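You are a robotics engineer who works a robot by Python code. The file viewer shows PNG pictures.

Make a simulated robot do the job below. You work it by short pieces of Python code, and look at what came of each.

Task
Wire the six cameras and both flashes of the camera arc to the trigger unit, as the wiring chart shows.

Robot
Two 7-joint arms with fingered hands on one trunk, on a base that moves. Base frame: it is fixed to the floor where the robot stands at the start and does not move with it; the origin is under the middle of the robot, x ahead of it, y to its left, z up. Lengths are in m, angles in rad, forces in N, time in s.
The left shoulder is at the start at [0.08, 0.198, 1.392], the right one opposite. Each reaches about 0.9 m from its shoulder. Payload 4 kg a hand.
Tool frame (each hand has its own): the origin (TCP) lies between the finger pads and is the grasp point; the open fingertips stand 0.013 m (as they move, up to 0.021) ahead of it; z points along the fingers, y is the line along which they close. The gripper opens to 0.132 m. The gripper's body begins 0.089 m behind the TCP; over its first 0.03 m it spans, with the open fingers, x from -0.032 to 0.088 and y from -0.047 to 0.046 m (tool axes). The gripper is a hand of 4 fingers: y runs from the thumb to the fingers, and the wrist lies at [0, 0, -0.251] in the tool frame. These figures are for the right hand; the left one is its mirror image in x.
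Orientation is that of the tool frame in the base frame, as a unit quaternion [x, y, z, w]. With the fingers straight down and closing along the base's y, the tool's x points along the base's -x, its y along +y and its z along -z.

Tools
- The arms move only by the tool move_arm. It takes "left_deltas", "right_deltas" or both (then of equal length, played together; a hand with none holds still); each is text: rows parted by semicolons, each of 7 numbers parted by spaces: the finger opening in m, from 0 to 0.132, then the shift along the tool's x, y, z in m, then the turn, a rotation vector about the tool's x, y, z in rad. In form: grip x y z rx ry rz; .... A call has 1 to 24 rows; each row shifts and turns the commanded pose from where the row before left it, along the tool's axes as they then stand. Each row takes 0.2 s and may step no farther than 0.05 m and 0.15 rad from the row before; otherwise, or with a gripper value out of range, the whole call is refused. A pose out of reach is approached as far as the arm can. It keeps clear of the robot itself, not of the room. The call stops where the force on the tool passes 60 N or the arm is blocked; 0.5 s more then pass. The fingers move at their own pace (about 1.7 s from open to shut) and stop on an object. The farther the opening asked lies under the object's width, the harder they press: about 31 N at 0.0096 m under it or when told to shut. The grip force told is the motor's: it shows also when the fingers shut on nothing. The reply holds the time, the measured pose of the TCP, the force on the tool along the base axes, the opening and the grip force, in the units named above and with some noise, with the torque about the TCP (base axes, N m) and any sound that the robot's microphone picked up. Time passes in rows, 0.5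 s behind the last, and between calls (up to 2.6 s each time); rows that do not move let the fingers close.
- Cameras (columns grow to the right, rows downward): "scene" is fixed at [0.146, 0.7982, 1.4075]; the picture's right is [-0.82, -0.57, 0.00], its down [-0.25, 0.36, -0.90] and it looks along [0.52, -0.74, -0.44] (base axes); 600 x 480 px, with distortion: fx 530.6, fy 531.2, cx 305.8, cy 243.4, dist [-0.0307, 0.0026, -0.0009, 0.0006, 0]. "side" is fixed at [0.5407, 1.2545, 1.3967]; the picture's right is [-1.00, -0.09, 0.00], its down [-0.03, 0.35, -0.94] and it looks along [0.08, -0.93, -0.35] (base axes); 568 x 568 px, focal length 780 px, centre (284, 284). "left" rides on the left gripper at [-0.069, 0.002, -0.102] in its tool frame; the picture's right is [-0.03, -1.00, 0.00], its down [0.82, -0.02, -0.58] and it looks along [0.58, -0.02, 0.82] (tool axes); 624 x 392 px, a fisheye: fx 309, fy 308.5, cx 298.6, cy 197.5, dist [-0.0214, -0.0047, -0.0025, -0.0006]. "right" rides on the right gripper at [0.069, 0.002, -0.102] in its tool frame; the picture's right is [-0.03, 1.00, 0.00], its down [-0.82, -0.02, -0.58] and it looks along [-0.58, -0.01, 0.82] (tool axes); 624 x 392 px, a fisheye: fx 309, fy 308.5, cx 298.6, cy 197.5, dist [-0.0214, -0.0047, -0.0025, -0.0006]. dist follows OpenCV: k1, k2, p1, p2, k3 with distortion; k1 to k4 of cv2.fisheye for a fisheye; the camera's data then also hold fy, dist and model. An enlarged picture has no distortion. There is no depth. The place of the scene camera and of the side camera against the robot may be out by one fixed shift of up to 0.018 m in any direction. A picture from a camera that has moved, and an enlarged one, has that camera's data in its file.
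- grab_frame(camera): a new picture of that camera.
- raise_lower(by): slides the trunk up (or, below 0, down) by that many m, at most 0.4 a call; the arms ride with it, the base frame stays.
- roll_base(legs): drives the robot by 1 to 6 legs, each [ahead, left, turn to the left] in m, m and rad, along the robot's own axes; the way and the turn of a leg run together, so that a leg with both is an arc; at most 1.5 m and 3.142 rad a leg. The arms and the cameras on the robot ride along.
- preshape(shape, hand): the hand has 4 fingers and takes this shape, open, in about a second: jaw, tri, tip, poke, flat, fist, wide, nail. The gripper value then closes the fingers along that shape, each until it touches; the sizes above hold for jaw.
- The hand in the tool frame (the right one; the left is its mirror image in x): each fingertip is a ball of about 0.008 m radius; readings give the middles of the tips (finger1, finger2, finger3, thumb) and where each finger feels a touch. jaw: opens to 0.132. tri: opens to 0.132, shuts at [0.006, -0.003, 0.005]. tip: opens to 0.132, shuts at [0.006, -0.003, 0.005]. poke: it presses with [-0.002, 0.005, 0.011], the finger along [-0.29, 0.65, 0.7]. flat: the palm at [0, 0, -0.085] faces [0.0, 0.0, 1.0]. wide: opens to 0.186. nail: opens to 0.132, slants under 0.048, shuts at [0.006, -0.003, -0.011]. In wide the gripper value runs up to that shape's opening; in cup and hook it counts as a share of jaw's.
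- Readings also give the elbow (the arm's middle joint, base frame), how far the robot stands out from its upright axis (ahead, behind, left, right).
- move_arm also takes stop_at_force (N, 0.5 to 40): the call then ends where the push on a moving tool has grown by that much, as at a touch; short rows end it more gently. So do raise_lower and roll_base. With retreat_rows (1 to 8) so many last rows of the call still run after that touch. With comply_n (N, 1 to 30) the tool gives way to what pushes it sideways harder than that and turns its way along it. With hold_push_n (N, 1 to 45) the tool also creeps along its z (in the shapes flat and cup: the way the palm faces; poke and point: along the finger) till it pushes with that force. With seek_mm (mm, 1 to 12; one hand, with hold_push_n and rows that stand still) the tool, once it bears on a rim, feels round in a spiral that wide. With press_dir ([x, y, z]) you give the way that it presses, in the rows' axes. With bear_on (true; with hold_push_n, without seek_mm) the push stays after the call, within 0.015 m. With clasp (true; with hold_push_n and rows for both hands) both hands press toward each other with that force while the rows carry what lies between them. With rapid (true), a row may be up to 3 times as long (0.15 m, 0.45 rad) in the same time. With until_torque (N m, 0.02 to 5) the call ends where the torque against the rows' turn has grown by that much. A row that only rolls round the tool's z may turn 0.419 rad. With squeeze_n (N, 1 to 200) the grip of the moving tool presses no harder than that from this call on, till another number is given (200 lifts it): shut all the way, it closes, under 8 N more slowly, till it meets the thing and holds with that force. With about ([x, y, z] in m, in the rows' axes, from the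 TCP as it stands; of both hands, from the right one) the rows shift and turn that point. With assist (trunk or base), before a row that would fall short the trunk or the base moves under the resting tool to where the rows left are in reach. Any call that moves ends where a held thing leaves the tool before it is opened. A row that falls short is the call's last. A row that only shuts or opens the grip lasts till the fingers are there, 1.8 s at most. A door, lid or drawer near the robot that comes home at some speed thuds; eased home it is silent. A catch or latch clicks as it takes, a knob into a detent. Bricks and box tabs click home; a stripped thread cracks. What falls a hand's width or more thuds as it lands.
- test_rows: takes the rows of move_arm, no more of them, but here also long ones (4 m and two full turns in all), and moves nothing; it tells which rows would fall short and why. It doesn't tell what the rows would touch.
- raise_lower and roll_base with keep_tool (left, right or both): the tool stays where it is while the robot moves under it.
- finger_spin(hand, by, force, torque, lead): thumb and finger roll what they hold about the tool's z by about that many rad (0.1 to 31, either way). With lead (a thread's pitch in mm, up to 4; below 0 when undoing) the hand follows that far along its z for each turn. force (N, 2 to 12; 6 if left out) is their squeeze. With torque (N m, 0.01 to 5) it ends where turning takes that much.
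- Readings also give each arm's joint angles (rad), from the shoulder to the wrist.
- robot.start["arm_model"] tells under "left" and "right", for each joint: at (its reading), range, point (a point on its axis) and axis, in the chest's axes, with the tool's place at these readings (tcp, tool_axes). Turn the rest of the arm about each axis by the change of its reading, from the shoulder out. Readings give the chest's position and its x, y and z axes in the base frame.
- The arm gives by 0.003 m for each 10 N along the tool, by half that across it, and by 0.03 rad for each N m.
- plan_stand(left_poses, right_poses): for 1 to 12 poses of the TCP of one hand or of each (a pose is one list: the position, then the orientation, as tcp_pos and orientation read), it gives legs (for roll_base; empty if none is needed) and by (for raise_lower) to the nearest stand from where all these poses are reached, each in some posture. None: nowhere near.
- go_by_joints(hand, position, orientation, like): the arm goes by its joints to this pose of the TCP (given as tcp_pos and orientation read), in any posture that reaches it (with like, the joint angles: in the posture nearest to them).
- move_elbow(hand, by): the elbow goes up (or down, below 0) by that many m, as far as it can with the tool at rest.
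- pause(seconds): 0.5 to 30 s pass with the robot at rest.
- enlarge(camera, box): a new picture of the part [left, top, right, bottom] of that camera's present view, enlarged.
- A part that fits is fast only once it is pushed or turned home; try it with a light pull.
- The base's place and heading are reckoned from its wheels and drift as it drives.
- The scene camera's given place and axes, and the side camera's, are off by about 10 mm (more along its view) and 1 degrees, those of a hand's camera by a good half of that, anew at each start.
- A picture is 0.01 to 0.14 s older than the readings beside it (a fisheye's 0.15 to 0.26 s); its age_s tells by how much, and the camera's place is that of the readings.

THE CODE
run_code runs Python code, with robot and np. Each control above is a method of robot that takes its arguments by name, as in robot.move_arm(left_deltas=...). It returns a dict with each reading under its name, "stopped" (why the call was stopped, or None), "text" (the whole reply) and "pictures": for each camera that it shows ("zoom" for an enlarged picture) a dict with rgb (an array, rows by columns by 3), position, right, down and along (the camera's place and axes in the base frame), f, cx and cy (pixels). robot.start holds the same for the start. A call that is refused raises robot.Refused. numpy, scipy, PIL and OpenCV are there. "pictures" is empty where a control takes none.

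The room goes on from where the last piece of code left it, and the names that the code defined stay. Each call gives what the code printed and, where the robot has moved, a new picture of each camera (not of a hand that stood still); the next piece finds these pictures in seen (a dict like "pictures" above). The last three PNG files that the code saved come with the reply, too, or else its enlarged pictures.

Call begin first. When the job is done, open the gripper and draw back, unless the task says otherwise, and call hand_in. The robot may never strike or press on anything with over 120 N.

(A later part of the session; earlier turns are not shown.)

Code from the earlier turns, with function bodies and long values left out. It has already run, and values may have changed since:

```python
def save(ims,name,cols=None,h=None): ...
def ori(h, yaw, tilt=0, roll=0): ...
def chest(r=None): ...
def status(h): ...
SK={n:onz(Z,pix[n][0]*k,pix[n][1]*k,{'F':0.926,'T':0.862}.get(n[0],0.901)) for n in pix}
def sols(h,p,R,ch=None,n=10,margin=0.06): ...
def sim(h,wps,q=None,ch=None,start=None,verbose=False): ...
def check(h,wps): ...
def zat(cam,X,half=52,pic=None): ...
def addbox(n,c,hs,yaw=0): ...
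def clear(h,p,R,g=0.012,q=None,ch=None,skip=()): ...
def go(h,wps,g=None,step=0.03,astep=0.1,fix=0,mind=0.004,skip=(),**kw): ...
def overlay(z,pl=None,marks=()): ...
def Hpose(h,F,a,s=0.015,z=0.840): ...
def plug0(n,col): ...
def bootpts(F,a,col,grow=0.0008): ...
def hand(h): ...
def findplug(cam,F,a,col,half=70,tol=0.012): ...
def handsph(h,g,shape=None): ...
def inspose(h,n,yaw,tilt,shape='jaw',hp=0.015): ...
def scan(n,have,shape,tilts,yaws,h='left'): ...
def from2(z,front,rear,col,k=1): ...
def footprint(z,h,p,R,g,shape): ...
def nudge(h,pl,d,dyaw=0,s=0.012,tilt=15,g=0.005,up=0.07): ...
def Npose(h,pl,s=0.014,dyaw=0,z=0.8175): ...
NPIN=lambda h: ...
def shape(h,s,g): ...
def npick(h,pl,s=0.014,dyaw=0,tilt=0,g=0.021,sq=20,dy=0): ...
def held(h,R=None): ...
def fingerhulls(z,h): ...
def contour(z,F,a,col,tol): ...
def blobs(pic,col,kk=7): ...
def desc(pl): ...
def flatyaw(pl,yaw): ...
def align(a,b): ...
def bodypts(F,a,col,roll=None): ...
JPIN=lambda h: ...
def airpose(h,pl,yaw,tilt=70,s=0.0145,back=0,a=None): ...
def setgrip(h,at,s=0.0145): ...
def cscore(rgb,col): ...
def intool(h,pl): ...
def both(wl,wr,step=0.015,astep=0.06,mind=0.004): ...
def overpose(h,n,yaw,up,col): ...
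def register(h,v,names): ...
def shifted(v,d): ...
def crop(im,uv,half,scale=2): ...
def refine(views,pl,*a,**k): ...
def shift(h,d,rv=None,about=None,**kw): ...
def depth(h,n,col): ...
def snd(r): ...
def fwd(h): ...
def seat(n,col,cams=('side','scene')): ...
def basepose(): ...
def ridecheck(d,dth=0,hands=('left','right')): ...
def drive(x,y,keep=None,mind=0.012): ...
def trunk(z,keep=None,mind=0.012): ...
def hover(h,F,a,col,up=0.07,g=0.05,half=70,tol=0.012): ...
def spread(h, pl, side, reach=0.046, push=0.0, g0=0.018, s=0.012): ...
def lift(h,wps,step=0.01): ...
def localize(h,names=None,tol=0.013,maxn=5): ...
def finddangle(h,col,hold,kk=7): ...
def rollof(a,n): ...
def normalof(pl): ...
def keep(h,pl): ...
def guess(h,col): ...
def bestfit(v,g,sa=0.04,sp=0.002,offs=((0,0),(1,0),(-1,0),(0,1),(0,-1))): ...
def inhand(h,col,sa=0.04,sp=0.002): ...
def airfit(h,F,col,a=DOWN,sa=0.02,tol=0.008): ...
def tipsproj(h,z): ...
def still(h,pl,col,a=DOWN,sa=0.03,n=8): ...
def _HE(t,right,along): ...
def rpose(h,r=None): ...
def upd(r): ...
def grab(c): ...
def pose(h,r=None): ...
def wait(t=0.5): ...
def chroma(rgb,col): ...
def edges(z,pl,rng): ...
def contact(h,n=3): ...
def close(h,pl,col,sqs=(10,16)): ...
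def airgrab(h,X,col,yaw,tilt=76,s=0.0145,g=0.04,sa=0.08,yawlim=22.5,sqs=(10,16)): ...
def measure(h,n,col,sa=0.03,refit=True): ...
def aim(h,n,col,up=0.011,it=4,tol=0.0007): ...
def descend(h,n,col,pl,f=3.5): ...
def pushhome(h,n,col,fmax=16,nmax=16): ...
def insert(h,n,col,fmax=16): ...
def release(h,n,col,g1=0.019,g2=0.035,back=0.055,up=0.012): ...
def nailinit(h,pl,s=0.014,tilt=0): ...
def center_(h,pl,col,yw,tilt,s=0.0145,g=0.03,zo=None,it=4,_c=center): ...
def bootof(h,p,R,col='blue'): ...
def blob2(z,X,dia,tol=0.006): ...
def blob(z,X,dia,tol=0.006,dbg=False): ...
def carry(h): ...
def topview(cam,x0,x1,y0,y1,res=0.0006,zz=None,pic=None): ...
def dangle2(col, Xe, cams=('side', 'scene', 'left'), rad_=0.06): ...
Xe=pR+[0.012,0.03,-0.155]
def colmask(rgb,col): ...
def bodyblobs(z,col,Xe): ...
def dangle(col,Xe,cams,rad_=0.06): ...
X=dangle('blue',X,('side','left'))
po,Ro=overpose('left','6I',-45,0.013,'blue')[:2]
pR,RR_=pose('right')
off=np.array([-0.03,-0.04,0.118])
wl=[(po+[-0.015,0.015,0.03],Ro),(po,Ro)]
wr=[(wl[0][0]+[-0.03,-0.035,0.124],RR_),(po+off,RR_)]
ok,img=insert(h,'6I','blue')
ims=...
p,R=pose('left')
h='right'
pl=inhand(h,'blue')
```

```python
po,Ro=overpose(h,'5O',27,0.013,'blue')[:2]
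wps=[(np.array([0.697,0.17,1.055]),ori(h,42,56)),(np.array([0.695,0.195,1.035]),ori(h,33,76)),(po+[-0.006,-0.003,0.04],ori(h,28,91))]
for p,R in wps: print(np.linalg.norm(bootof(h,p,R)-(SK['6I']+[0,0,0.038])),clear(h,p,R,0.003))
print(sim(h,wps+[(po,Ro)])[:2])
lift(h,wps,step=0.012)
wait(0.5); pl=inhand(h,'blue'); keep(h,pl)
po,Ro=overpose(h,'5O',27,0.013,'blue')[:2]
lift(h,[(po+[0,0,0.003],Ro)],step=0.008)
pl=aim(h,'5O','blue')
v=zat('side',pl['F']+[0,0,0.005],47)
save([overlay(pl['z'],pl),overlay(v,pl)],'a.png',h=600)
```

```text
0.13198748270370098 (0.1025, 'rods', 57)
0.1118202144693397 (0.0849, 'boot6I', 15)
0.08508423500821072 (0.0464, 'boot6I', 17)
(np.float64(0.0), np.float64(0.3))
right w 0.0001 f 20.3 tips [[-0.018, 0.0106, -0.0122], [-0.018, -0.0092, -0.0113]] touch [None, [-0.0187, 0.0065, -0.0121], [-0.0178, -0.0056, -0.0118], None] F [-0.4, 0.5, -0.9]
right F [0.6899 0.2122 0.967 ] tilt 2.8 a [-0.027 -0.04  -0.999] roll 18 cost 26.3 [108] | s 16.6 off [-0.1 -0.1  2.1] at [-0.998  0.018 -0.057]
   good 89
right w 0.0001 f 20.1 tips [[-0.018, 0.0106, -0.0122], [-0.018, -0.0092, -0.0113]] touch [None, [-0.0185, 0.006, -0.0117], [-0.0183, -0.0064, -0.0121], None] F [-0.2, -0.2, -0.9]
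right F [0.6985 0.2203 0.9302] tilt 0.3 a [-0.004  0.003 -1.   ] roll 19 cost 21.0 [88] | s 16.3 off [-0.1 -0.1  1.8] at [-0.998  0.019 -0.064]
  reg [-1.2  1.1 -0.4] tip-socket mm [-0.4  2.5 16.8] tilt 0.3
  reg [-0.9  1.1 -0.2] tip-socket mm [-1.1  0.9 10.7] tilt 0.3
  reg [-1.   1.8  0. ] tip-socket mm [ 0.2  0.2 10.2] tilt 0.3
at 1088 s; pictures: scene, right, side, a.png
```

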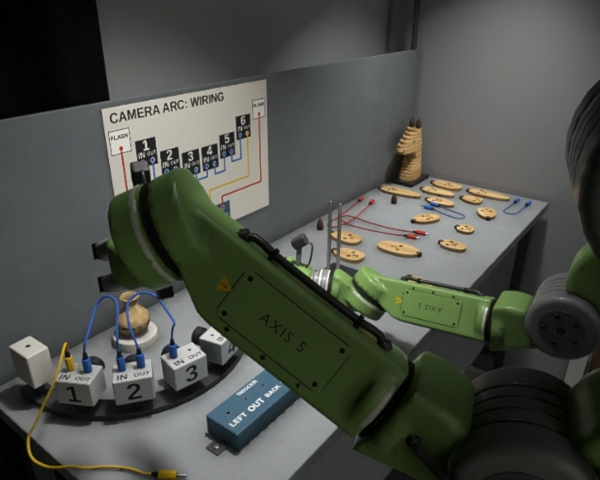

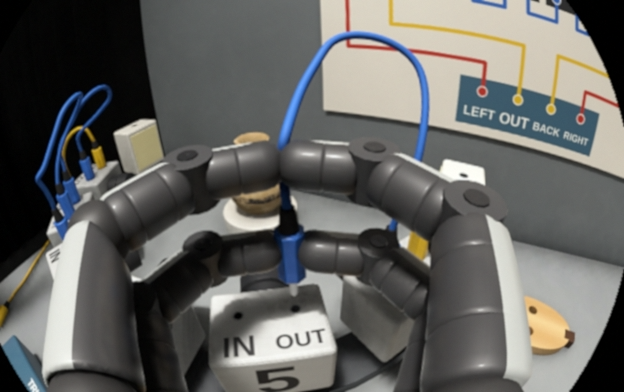

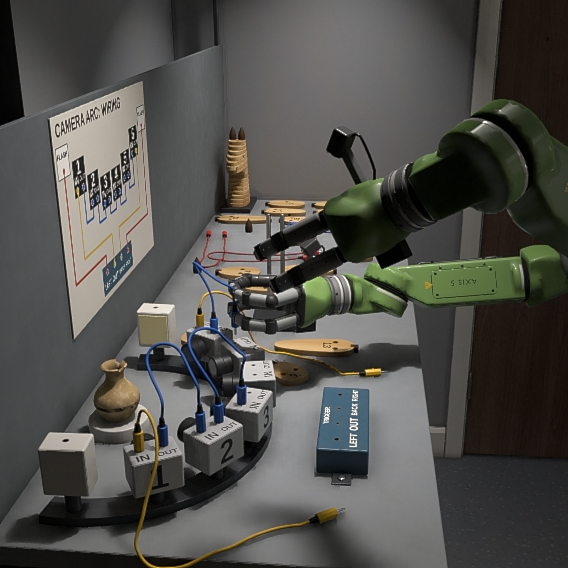

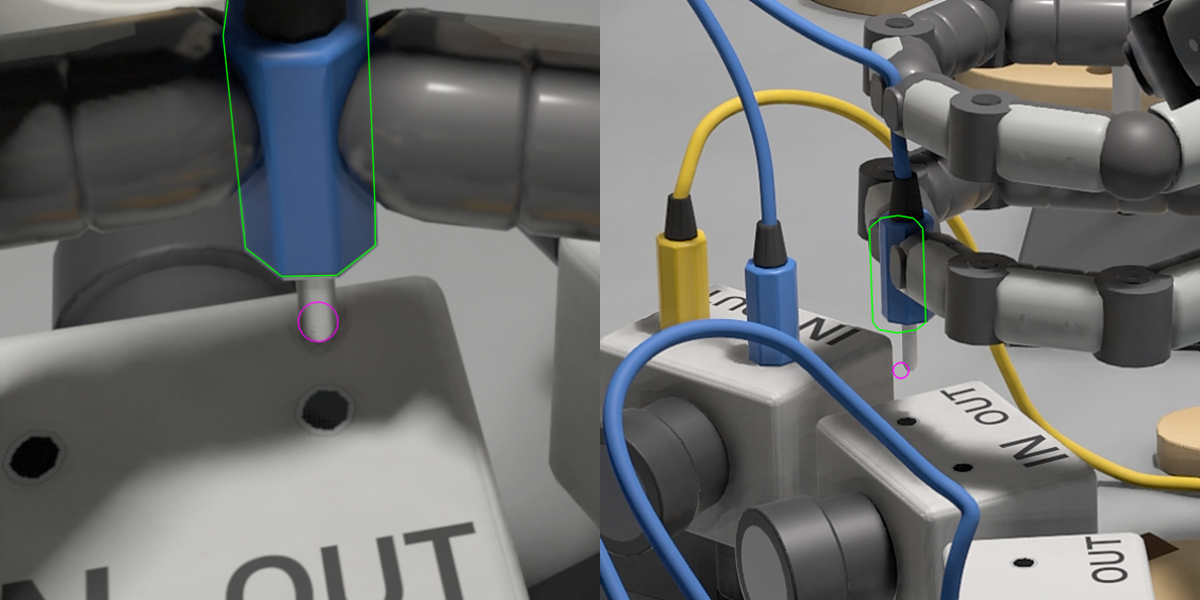

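```python
ok,img=insert(h,'5O','blue')
print(ok); hand(h)
ims=[img,zat(h,SK['5O']+[0,0,0.01],60)]
if ok:
    p,R=pose(h); print(clear(h,p,R,0.019))
    release(h,'5O','blue',g1=0.019,g2=0.019,back=0.05,up=0.018)
    ims+=[zat(h,SK['5O']+[0,0,0.01],60)]+seat('5O','blue',('side',))
save(ims,'a.png',h=400)
```

```text
right F [0.6998 0.2179 0.9232] tilt 0.3 a [-0.004 -0.002 -1.   ] roll 13 cost 26.5 [98] | s 16.2 off [-0.2 -0.3  2.9] at [-0.998  0.023 -0.066]
  reg [-1.   1.8  0. ] tip-socket mm [ 1.1  0.7 10.2] tilt 0.3
  reg [-0.6  2.1  0.4] tip-socket mm [-0.4 -0.1 10.9] tilt 0.3
STOPPED stopped in row 16 (right hand): the force on the tool changed by as much as was asked; the commanded pose now lies on the row's line, as far along as the tool got
  tip [ 1.1  0.3 -6.6] F [0.6, 1.0, -0.1] []
  push [(np.float64(1.0), ''), (np.float64(3.2), ''), (np.float64(3.1), ''), (np.float64(4.6), ''), (np.float64(6.3), ''), (np.float64(8.0), ''), (np.float64(9.3), ''), (np.float64(10.1), ''), (np.float64(8.4), 'snap'), (np.float64(8.7), ''), (np.float64(10.0), '')] tip [  0.9   0.2 -17.5] F [ 0.02  0.2  10.05]
  back [np.float64(7.7), np.float64(2.9), np.float64(-0.8), np.float64(-1.6)] tip [ -1.3   1.3 -17. ] []
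right w 0.0001 f 20.0 tips [[-0.0182, 0.011, -0.0115], [-0.0187, -0.0101, -0.0099]] touch [None, [-0.0204, 0.0062, -0.0074], [-0.0182, -0.0045, -0.008], None] F [3.7, 0.48, -1.64]
True
right w 0.0001 f 20.0 tips [[-0.0182, 0.011, -0.0115], [-0.0187, -0.0101, -0.0099]] touch [None, [-0.0201, 0.0053, -0.0065], [-0.018, -0.0047, -0.0084], None] F [4.4, 0.6, -0.2]
(0.0041, 'cam6', 17)
  released [-0.5, -0.2, 0.6] []
at 1115 s; pictures: scene, right, side, a.png
```

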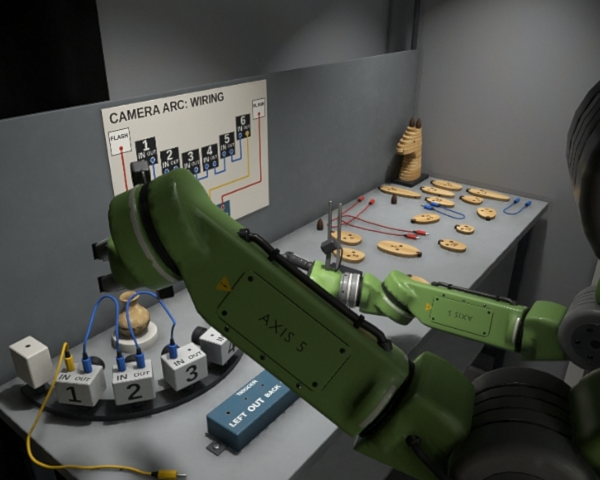

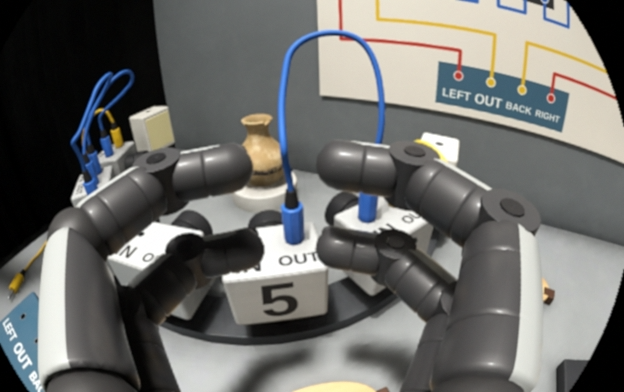

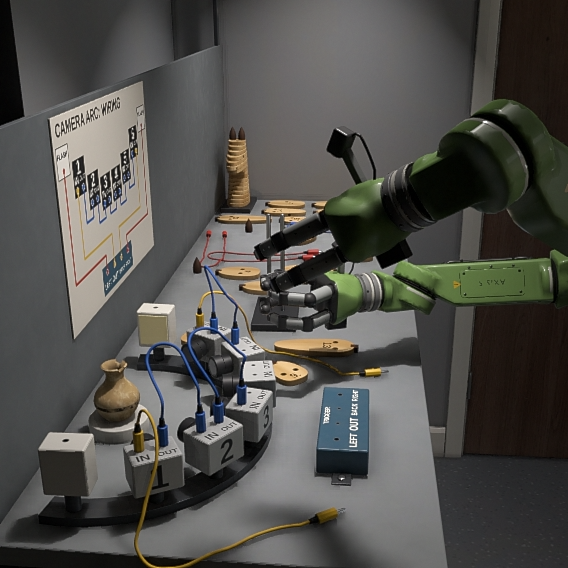

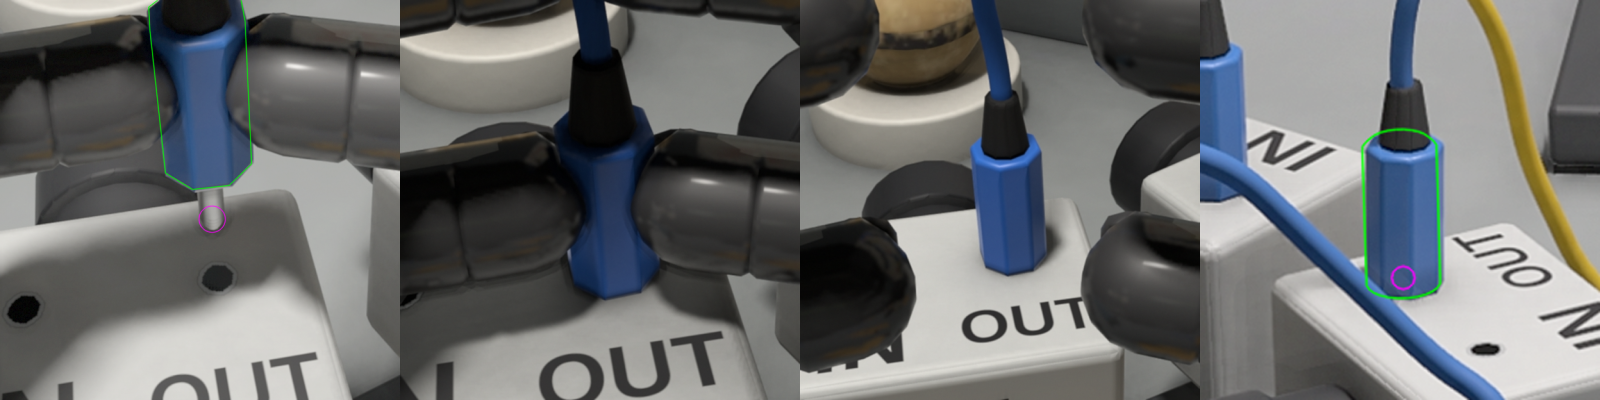

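```python
addbox('cabC',[0.735,0.215,0.985],[0.025,0.025,0.04])
p,R=pose('right')
go('right',[(p+[-0.03,-0.01,0.06],ori('right',28,80)),(np.array([0.58,0.09,1.13]),ori('right',27,55))],g=0.02)
shape('right','jaw',0.09)
go('left',[carry('left')])
drive(0.023,-0.38)
drive(0.11,-0.38)
h='right'
Fa,aa=plug0('Da','blue'); Fb,ab=plug0('Db','blue')
pg,Rg=Hpose(h,Fa,aa)
wps=[(np.array([0.66,-0.58,1.02]),ori(h,60,15)),(np.array([0.66,-0.59,0.96]),ori(h,140,0)),(pg+[0.02,0.01,0.10],Rg)]
print(sim(h,wps,verbose=True)[:2])
go(h,wps,g=0.11)
wait(0.5); status(h)
z=zat(h,Fa+[0,0.02,0],170)
tv=topview(h,0.55,0.85,-0.70,-0.42,res=0.0005,pic=z)
save([tv,z],'a.png',h=600)
```

```text
off target right [0.0057 0.0054]
base [0.0256, -0.3659, 0.041] None
base [0.1101, -0.3786, 0.04] None
   0.0 [ 0.18 -0.15  1.42  0.8   1.3  -2.56  1.53]
   0.0 [ 0.07 -0.05  1.28  0.69  0.98 -2.49  0.07]
   0.0 [ 0.06  0.09  1.13  0.64  0.89 -2.37 -0.59]
(np.float64(0.0), np.float64(0.11))
right p [0.687, -0.5826, 0.9407] q [0.054, 0.164, 0.817, 0.96, 1.004, -2.527, -0.468] F [-0.3, 0.6, -0.1] w 0.1095 0.1 elbow [0.3854, -0.5779, 1.1159] chest [0.1143, -0.381, 1.3471]
at 1134 s; pictures: scene, right, left, side, a.png
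```

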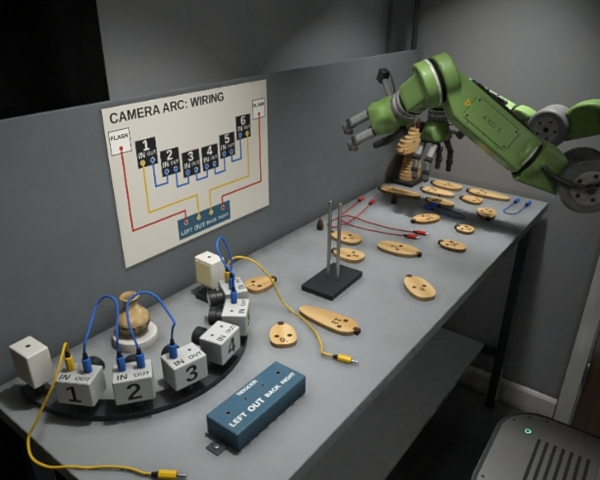

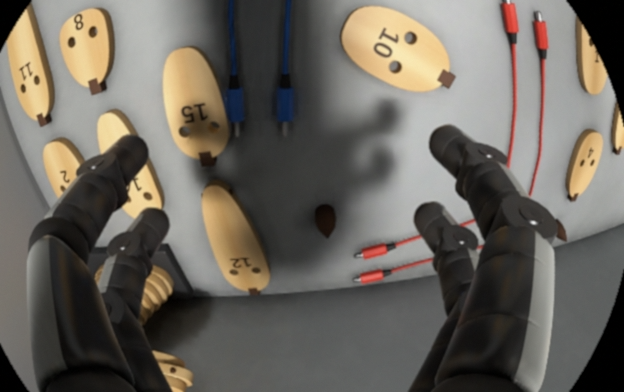

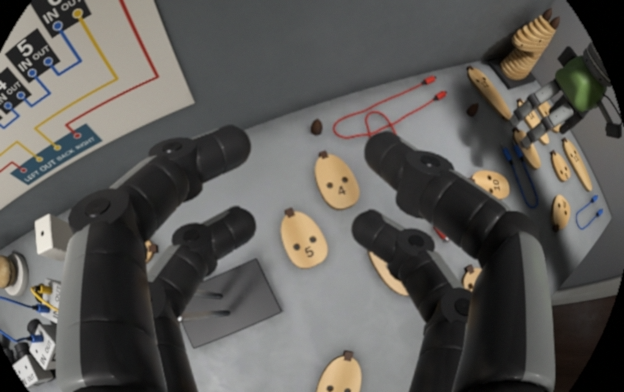

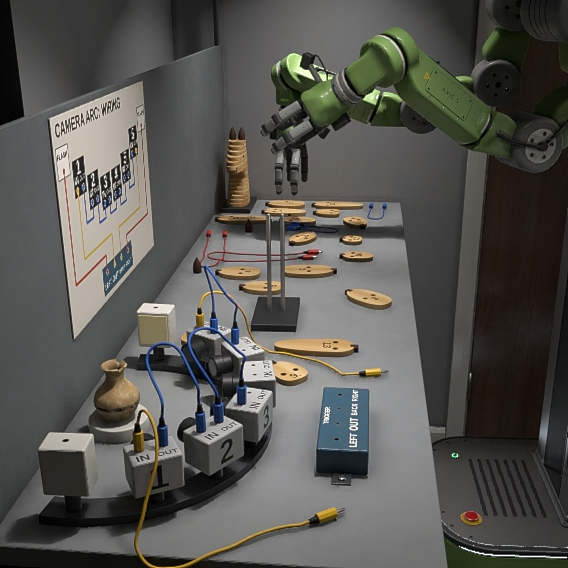

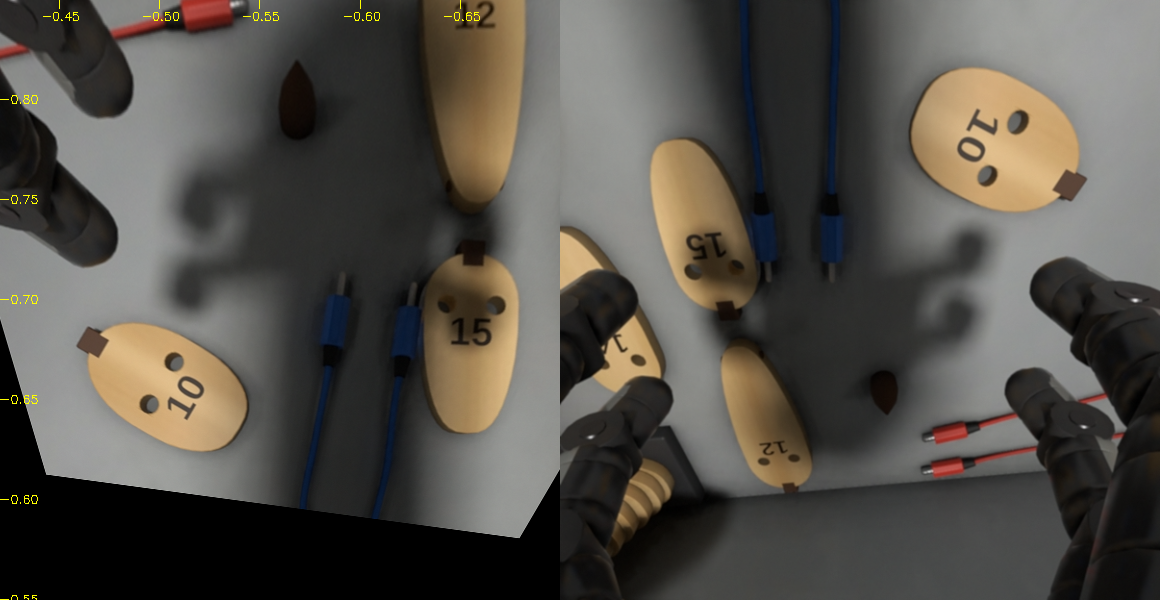

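```python
k=z['rgb'].shape[0]/600
F1,a1=from2(z,(832-560,262),(832-560,216),'blue',k)
pa=findplug(h,F1,a1,'blue',tol=0.006)
i0=overlay(pa['z'],pa)
F,a=nudge(h,pa,[0.054,0.045],dyaw=5)
pa=findplug(h,F,a,'blue',half=150,tol=0.012)
pg,Rg=Npose(h,pa,0.015)
save([i0,overlay(pa['z'],pa),footprint(pa['z'],h,pg,Rg,0.021,'nail')],'a.png',h=600)
```

```text
plug [ 0.7001 -0.5888  0.8271] 171.3 cost 13.9 [339]
STOPPED stopped in row 13 (right hand): the force on the tool changed by as much as was asked; the commanded pose now lies on the row's line, as far along as the tool got
off target right [0.0044 0.0034]
right w 0.0067 f 0.1 tips [[-0.0177, 0.011, 0.0045], [-0.0181, -0.0113, 0.0054]] touch [None, [-0.0198, 0.0062, 0.01], None, None] F [0.4, 0.9, 1.1]
right w 0.006 f 0.0 tips [[-0.0176, 0.0116, 0.0061], [-0.0182, -0.0102, 0.0048]] touch [None, [-0.0203, 0.0063, 0.0103], [-0.0194, -0.0049, 0.0097], None] F [1.5, -1.0, 0.9]
plug [ 0.7426 -0.5437  0.8271] -177.6 cost 5.4 [141]
at 1148 s; pictures: scene, right, side, a.png
```

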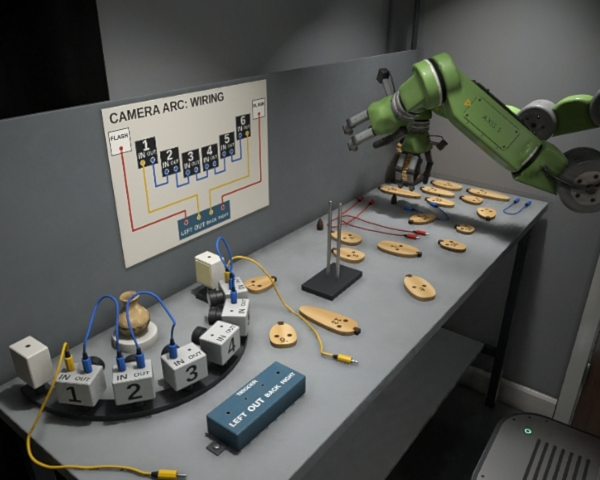

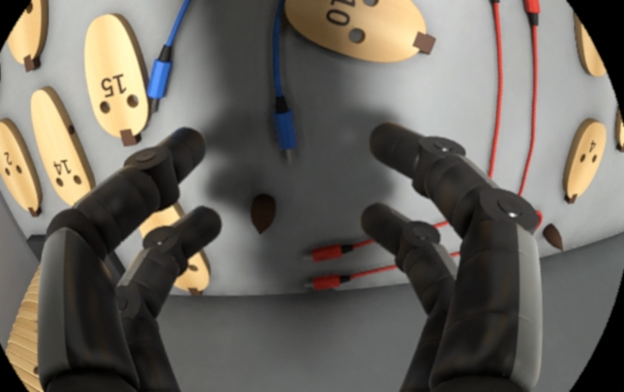

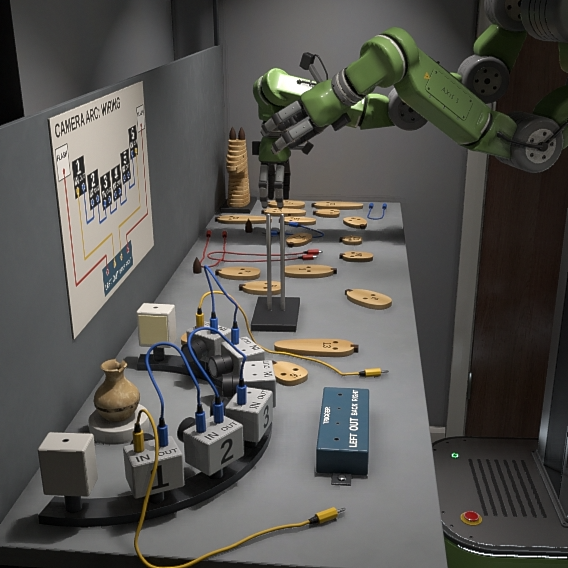

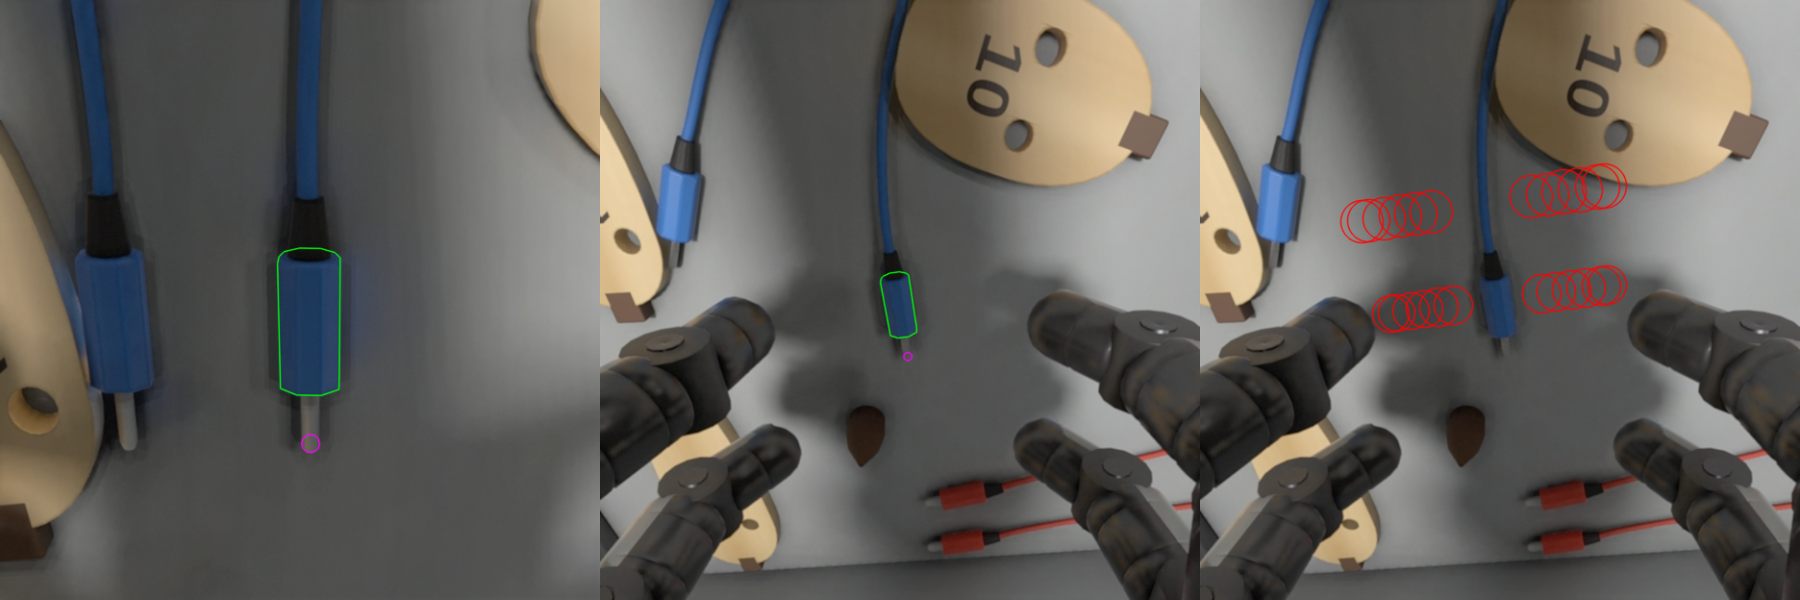

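```python
pa=findplug(h,pa['F'],pa['a'],'blue',tol=0.006)
F,a=nudge(h,pa,[0.016,0.001],dyaw=-5,s=0.011)
pa=findplug(h,F,a,'blue',half=150,tol=0.012)
pg,Rg=Npose(h,pa,0.015)
save([overlay(pa['z'],pa),footprint(pa['z'],h,pg,Rg,0.021,'nail')],'a.png',h=600)
```

```text
plug [ 0.7428 -0.5437  0.8271] -177.5 cost 6.1 [379]
STOPPED stopped in row 13 (right hand): the force on the tool changed by as much as was asked; the commanded pose now lies on the row's line, as far along as the tool got
off target right [0.0041 0.0045]
right w 0.0048 f 0.1 tips [[-0.0179, 0.0102, 0.0047], [-0.0179, -0.0105, 0.006]] touch [None, [-0.0204, 0.0048, 0.0099], [-0.0201, -0.0058, 0.0103], None] F [-0.2, 0.0, 1.4]
right w 0.0056 f 0.0 tips [[-0.0179, 0.0106, 0.0054], [-0.0179, -0.0105, 0.006]] touch [None, [-0.0196, 0.0057, 0.0084], [-0.0189, -0.0055, 0.0098], None] F [-0.8, 0.8, 0.8]
plug [ 0.7529 -0.5458  0.8271] 178.5 cost 5.9 [136]
at 1159 s; pictures: scene, side, a.png
```

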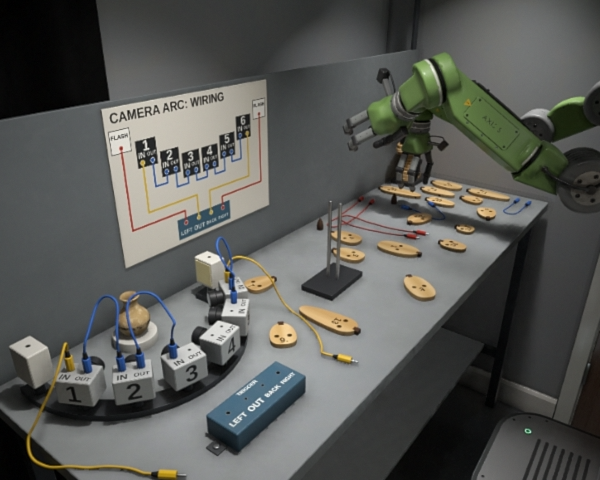

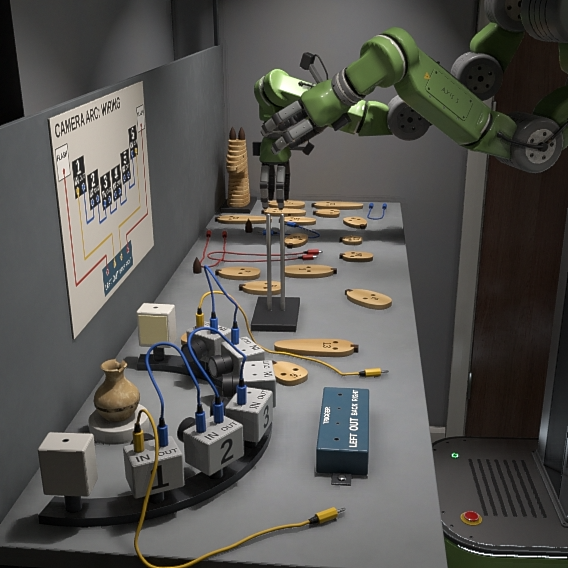

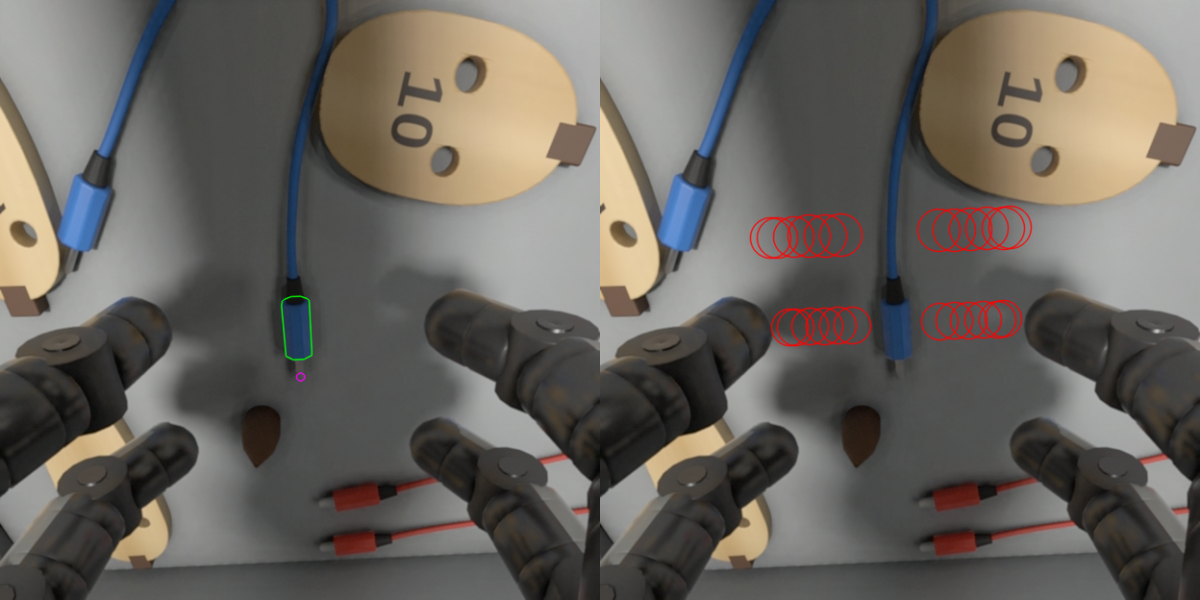

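```python
pa=findplug(h,pa['F'],pa['a'],'blue',tol=0.006)
npick(h,pa,s=0.0145)
print(held(h))
img=nailinit(h,pa,0.0145)
save([img],'a.png',h=500)
```

```text
plug [ 0.7531 -0.5457  0.8271] 178.8 cost 9.7 [373]
at [ 0.7197 -0.5455  0.8244] want [ 0.7206 -0.5451  0.8175]
down [ 0.7193 -0.5444  0.817 ] [-1.1, 0.6, 3.5] [None, [-0.018, 0.0164, -0.0031], [-0.0179, -0.0161, -0.004], [0.0189, -0.0176, -0.0031]]
right w 0.0025 f 5.5 tips [[-0.0182, 0.0122, -0.0108], [-0.0183, -0.0105, -0.0108]] touch [[0.018, 0.0054, -0.0031], [-0.0186, 0.0053, -0.0111], [-0.0182, -0.0063, -0.0108], [0.0185, -0.008, -0.0028]] F [-0.17, -0.09, 3.74]
right w 0.0023 f 4.9 tips [[-0.0182, 0.0122, -0.0108], [-0.0183, -0.0105, -0.0108]] touch [None, [-0.0192, 0.0065, -0.0107], [-0.019, -0.0063, -0.0115], None] F [-1.1, -0.6, 0.6]
right w 0.0001 f 20.5 tips [[-0.0184, 0.0111, -0.0119], [-0.0176, -0.0092, -0.0108]] touch [None, [-0.0195, 0.005, -0.0121], [-0.0183, -0.0051, -0.0104], None] F [-0.37, -0.09, 0.1]
True
right F [ 0.7537 -0.5443  0.851 ] tilt 93.1 a [0.998 0.01  0.055] roll 43 cost 45.9 [119] | s 17.1 off [-0.1  0.1  1.6] at [-0.998  0.035 -0.057]
   good 74
at 1174 s; pictures: scene, right, side, a.png
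```

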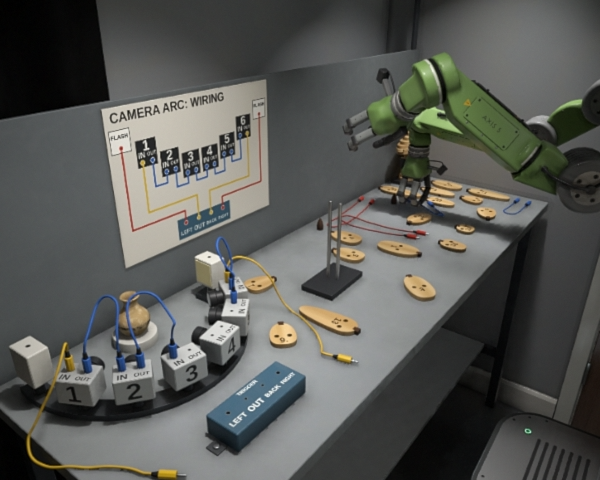

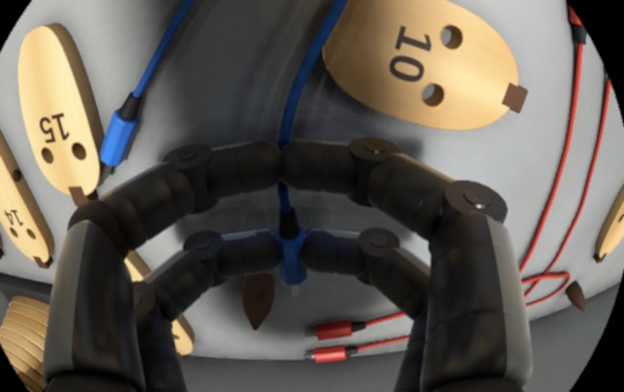

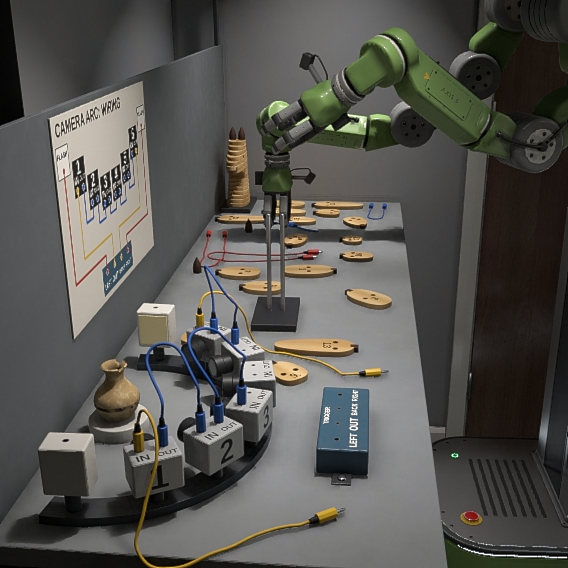

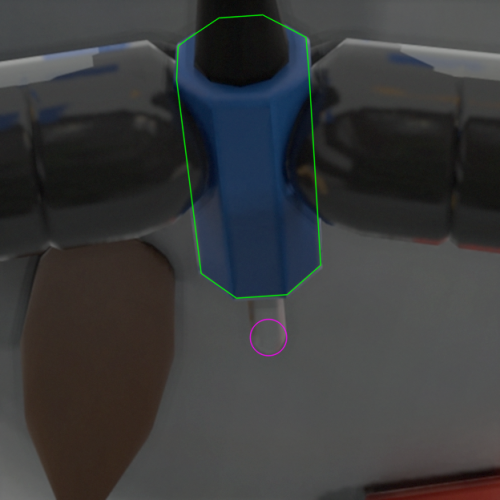

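```python
p,R=pose(h)
wps=[(np.array([0.705,-0.56,0.92]),R),(np.array([0.69,-0.58,1.01]),R),(np.array([0.68,-0.58,1.085]),R),(np.array([0.68,-0.56,1.10]),ori(h,85,10)),(np.array([0.68,-0.52,1.19]),ori(h,50,42)),(np.array([0.665,-0.50,1.235]),ori(h,50,48))]
print(sim(h,wps,verbose=True)[:2], check(h,wps))
lift(h,wps,step=0.012)
cp,cR=chest(); b=basepose(); print(cp,b)
for cz in (1.34,1.27,1.2):
  for by in (0.3,0.36,0.42):
    ch=(np.array([0.025,by,cz]),np.eye(3))
    out=[]
    for yaw in (10,14):
        ps,Rs=overpose('right','4O',yaw,-0.0138,'blue')[:2]
        ss=[np.round(s[1] if isinstance(s,tuple) else s,2) for s in sols('right',ps,Rs,ch=ch)]
        out.append([s.tolist() for s in ss if s[5]<0][:1])
    print(cz,by,out)
print([l for l in robot.start['text'].split('\n') if 'trunk' in l.lower() or 'chest' in l.lower()][:5])
save([zat('side',[0.68,-0.56,0.86],60)],'a.png',h=500)
```

```text
0.0 [ 0.01  0.31  0.58  1.    0.94 -2.43 -0.58]
   0.0 [ 0.05  0.15  1.18  0.65  1.08 -2.62 -0.48]
   0.0 [ 0.05  0.17  1.52  0.33  1.18 -2.74 -0.38]
   0.0 [ 0.1   0.17  1.59  0.25  1.33 -2.69  1.24]
   0.0 [ 0.24 -0.18  1.56  0.99  1.59 -2.41  1.79]
   0.0 [ 0.24 -0.21  1.58  1.11  1.68 -2.42  1.9 ]
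(np.float64(0.0), np.float64(0.15)) True
right w 0.0 f 20.5 tips [[-0.0184, 0.0111, -0.0119], [-0.0176, -0.0092, -0.0108]] touch [None, [-0.0192, 0.0059, -0.0125], [-0.0176, -0.0054, -0.0108], None] F [-0.3, 0.5, -0.4]
[ 0.1147 -0.3806  1.3204] [ 0.1097 -0.3786  0.04  ]
1.34 0.3 [[[-0.42, -0.03, 0.18, 1.23, -2.24, -0.4, -2.22]], [[-0.37, 0.03, 0.04, 1.33, -2.56, -0.3, -1.96]]]
1.34 0.36 [[[-0.25, 0.01, -0.02, 1.42, -2.73, -0.26, -1.81]], []]
1.34 0.42 [[[-0.07, -0.02, -0.02, 1.46, 2.75, -0.27, -1.01]], [[-0.02, -0.03, 0.02, 1.42, 2.41, -0.36, -0.64]]]
1.27 0.3 [[[-0.42, -0.27, 0.61, 1.21, -1.8, -0.29, -2.73]], [[-0.37, -0.23, 0.5, 1.3, -1.93, -0.16, -2.67]]]
1.27 0.36 [[[-0.25, -0.25, 0.44, 1.4, -1.98, -0.1, -2.65]], [[-0.2, -0.18, 0.28, 1.51, 1.79, -0.05, -0.16]]]
1.27 0.42 [[[-0.07, -0.28, 0.43, 1.45, 1.88, -0.13, -0.21]], [[-0.02, -0.38, 0.67, 1.26, 1.99, -0.28, -0.23]]]
1.2 0.3 [[[-0.42, -0.59, 1.32, 0.83, -1.77, -0.29, -2.76]], [[-0.37, -0.58, 1.27, 0.89, -1.9, -0.16, -2.7]]]
1.2 0.36 [[[-0.25, -0.64, 1.25, 0.99, -1.95, -0.1, -2.68]], [[-0.2, -0.63, 1.23, 1.01, 2.08, -0.06, -0.44]]]
1.2 0.42 [[[-0.07, -0.7, 1.3, 0.98, 2.02, -0.13, -0.34]], [[-0.01, -0.7, 1.32, 0.95, 1.89, -0.27, -0.14]]]
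['trunk travel left (down, up): [-0.801, 0.039]', 'chest position: [0.0035, -0.0022, 1.3921]', 'chest axes: [[1.0, 0.0, -0.0021], [0.0, 1.0, 0.001], [0.0021, -0.001, 1.0]]']
at 1192 s; pictures: scene, right, side, a.png
```

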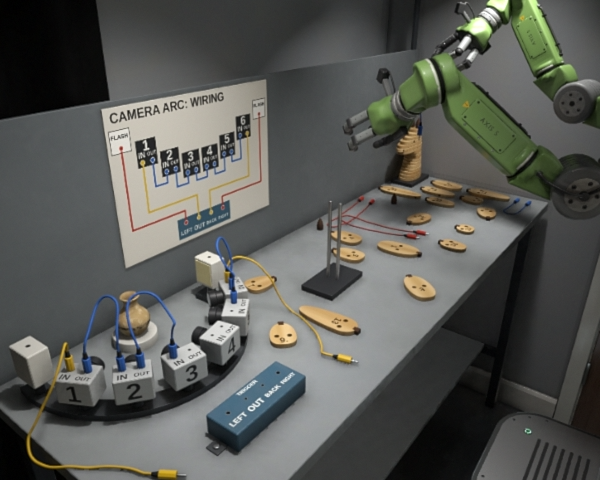

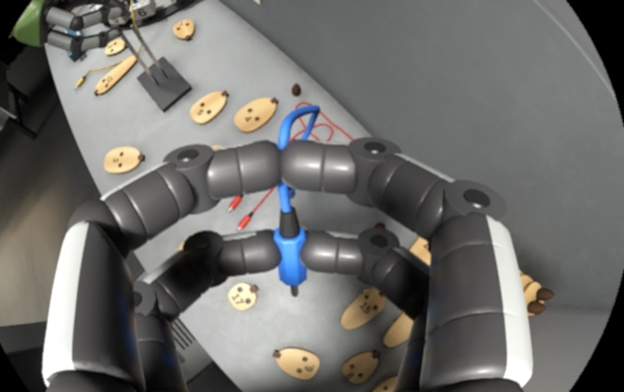

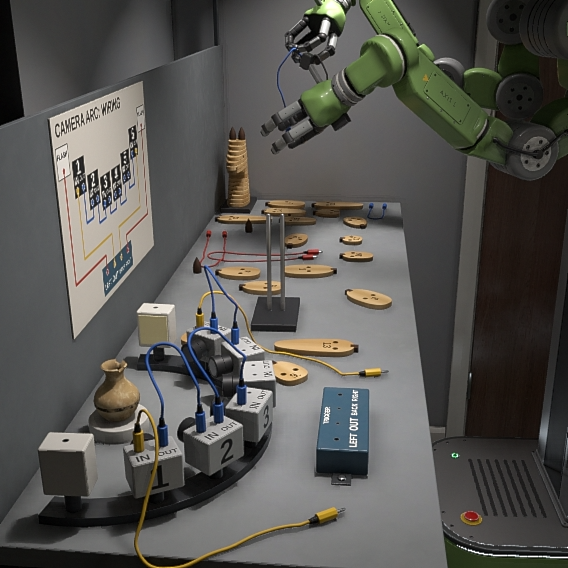

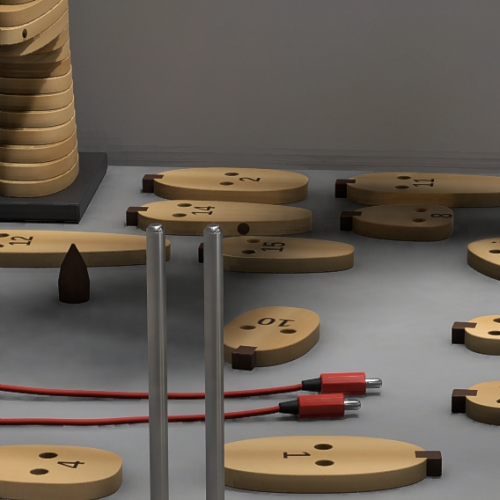

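```python
drive(0.023,-0.37)
p,R=pose('left'); go('left',[(p+[0,-0.04,0],R)])
drive(0.023,0.40)
b=basepose()
if abs(b[1]-0.42)>0.012: drive(0.023,0.42)
hand('right')
lift('right',[(np.array([0.645,0.27,1.205]),ori('right',50,42))],step=0.012)
go('left',[(np.array([0.585,0.45,1.11]),ori('left',-42,65))],g=0.04)
wait(2)
localize('left')
Xe=pose('right')[0]+[0.025,0.03,-0.155]
X=dangle('blue',Xe,('side','left'),0.07)
save([overlay(zat(c,X,60),None,[X]) for c in ('side','left')],'a.png',h=500)
```

```text
base [0.0257, -0.372, 0.042] None
base [0.0167, 0.3756, 0.074] None
base [0.0198, 0.419, 0.074] None
right w 0.0 f 19.7 tips [[-0.0184, 0.0111, -0.0119], [-0.0176, -0.0092, -0.0108]] touch [None, [-0.0192, 0.0065, -0.0115], [-0.0176, -0.0049, -0.0113], None] F [-0.8, 0.0, -0.5]
off target right [0.0041 0.0065]
right w 0.0 f 20.4 tips [[-0.0184, 0.0111, -0.0119], [-0.0176, -0.0092, -0.0108]] touch [None, [-0.0189, 0.0051, -0.0116], [-0.0187, -0.0047, -0.0107], None] F [-0.5, 0.3, 0.1]
off target left [0.0056 0.0048]
<string>:22: RuntimeWarning: Mean of empty slice.
numpy/_core/_methods.py:136: RuntimeWarning: invalid value encountered in divide
  ret = um.true_divide(
Traceback (most recent call last):
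  File "code143", line 10, in <module>
    localize('left')
    ~~~~~~~~^^^^^^^^
ValueError: zero-size array to reduction operation maximum which has no identity
at 1214 s; pictures: scene, right, left, side, 2071_zoom.png, 2072_zoom.png, 2073_zoom.png
```

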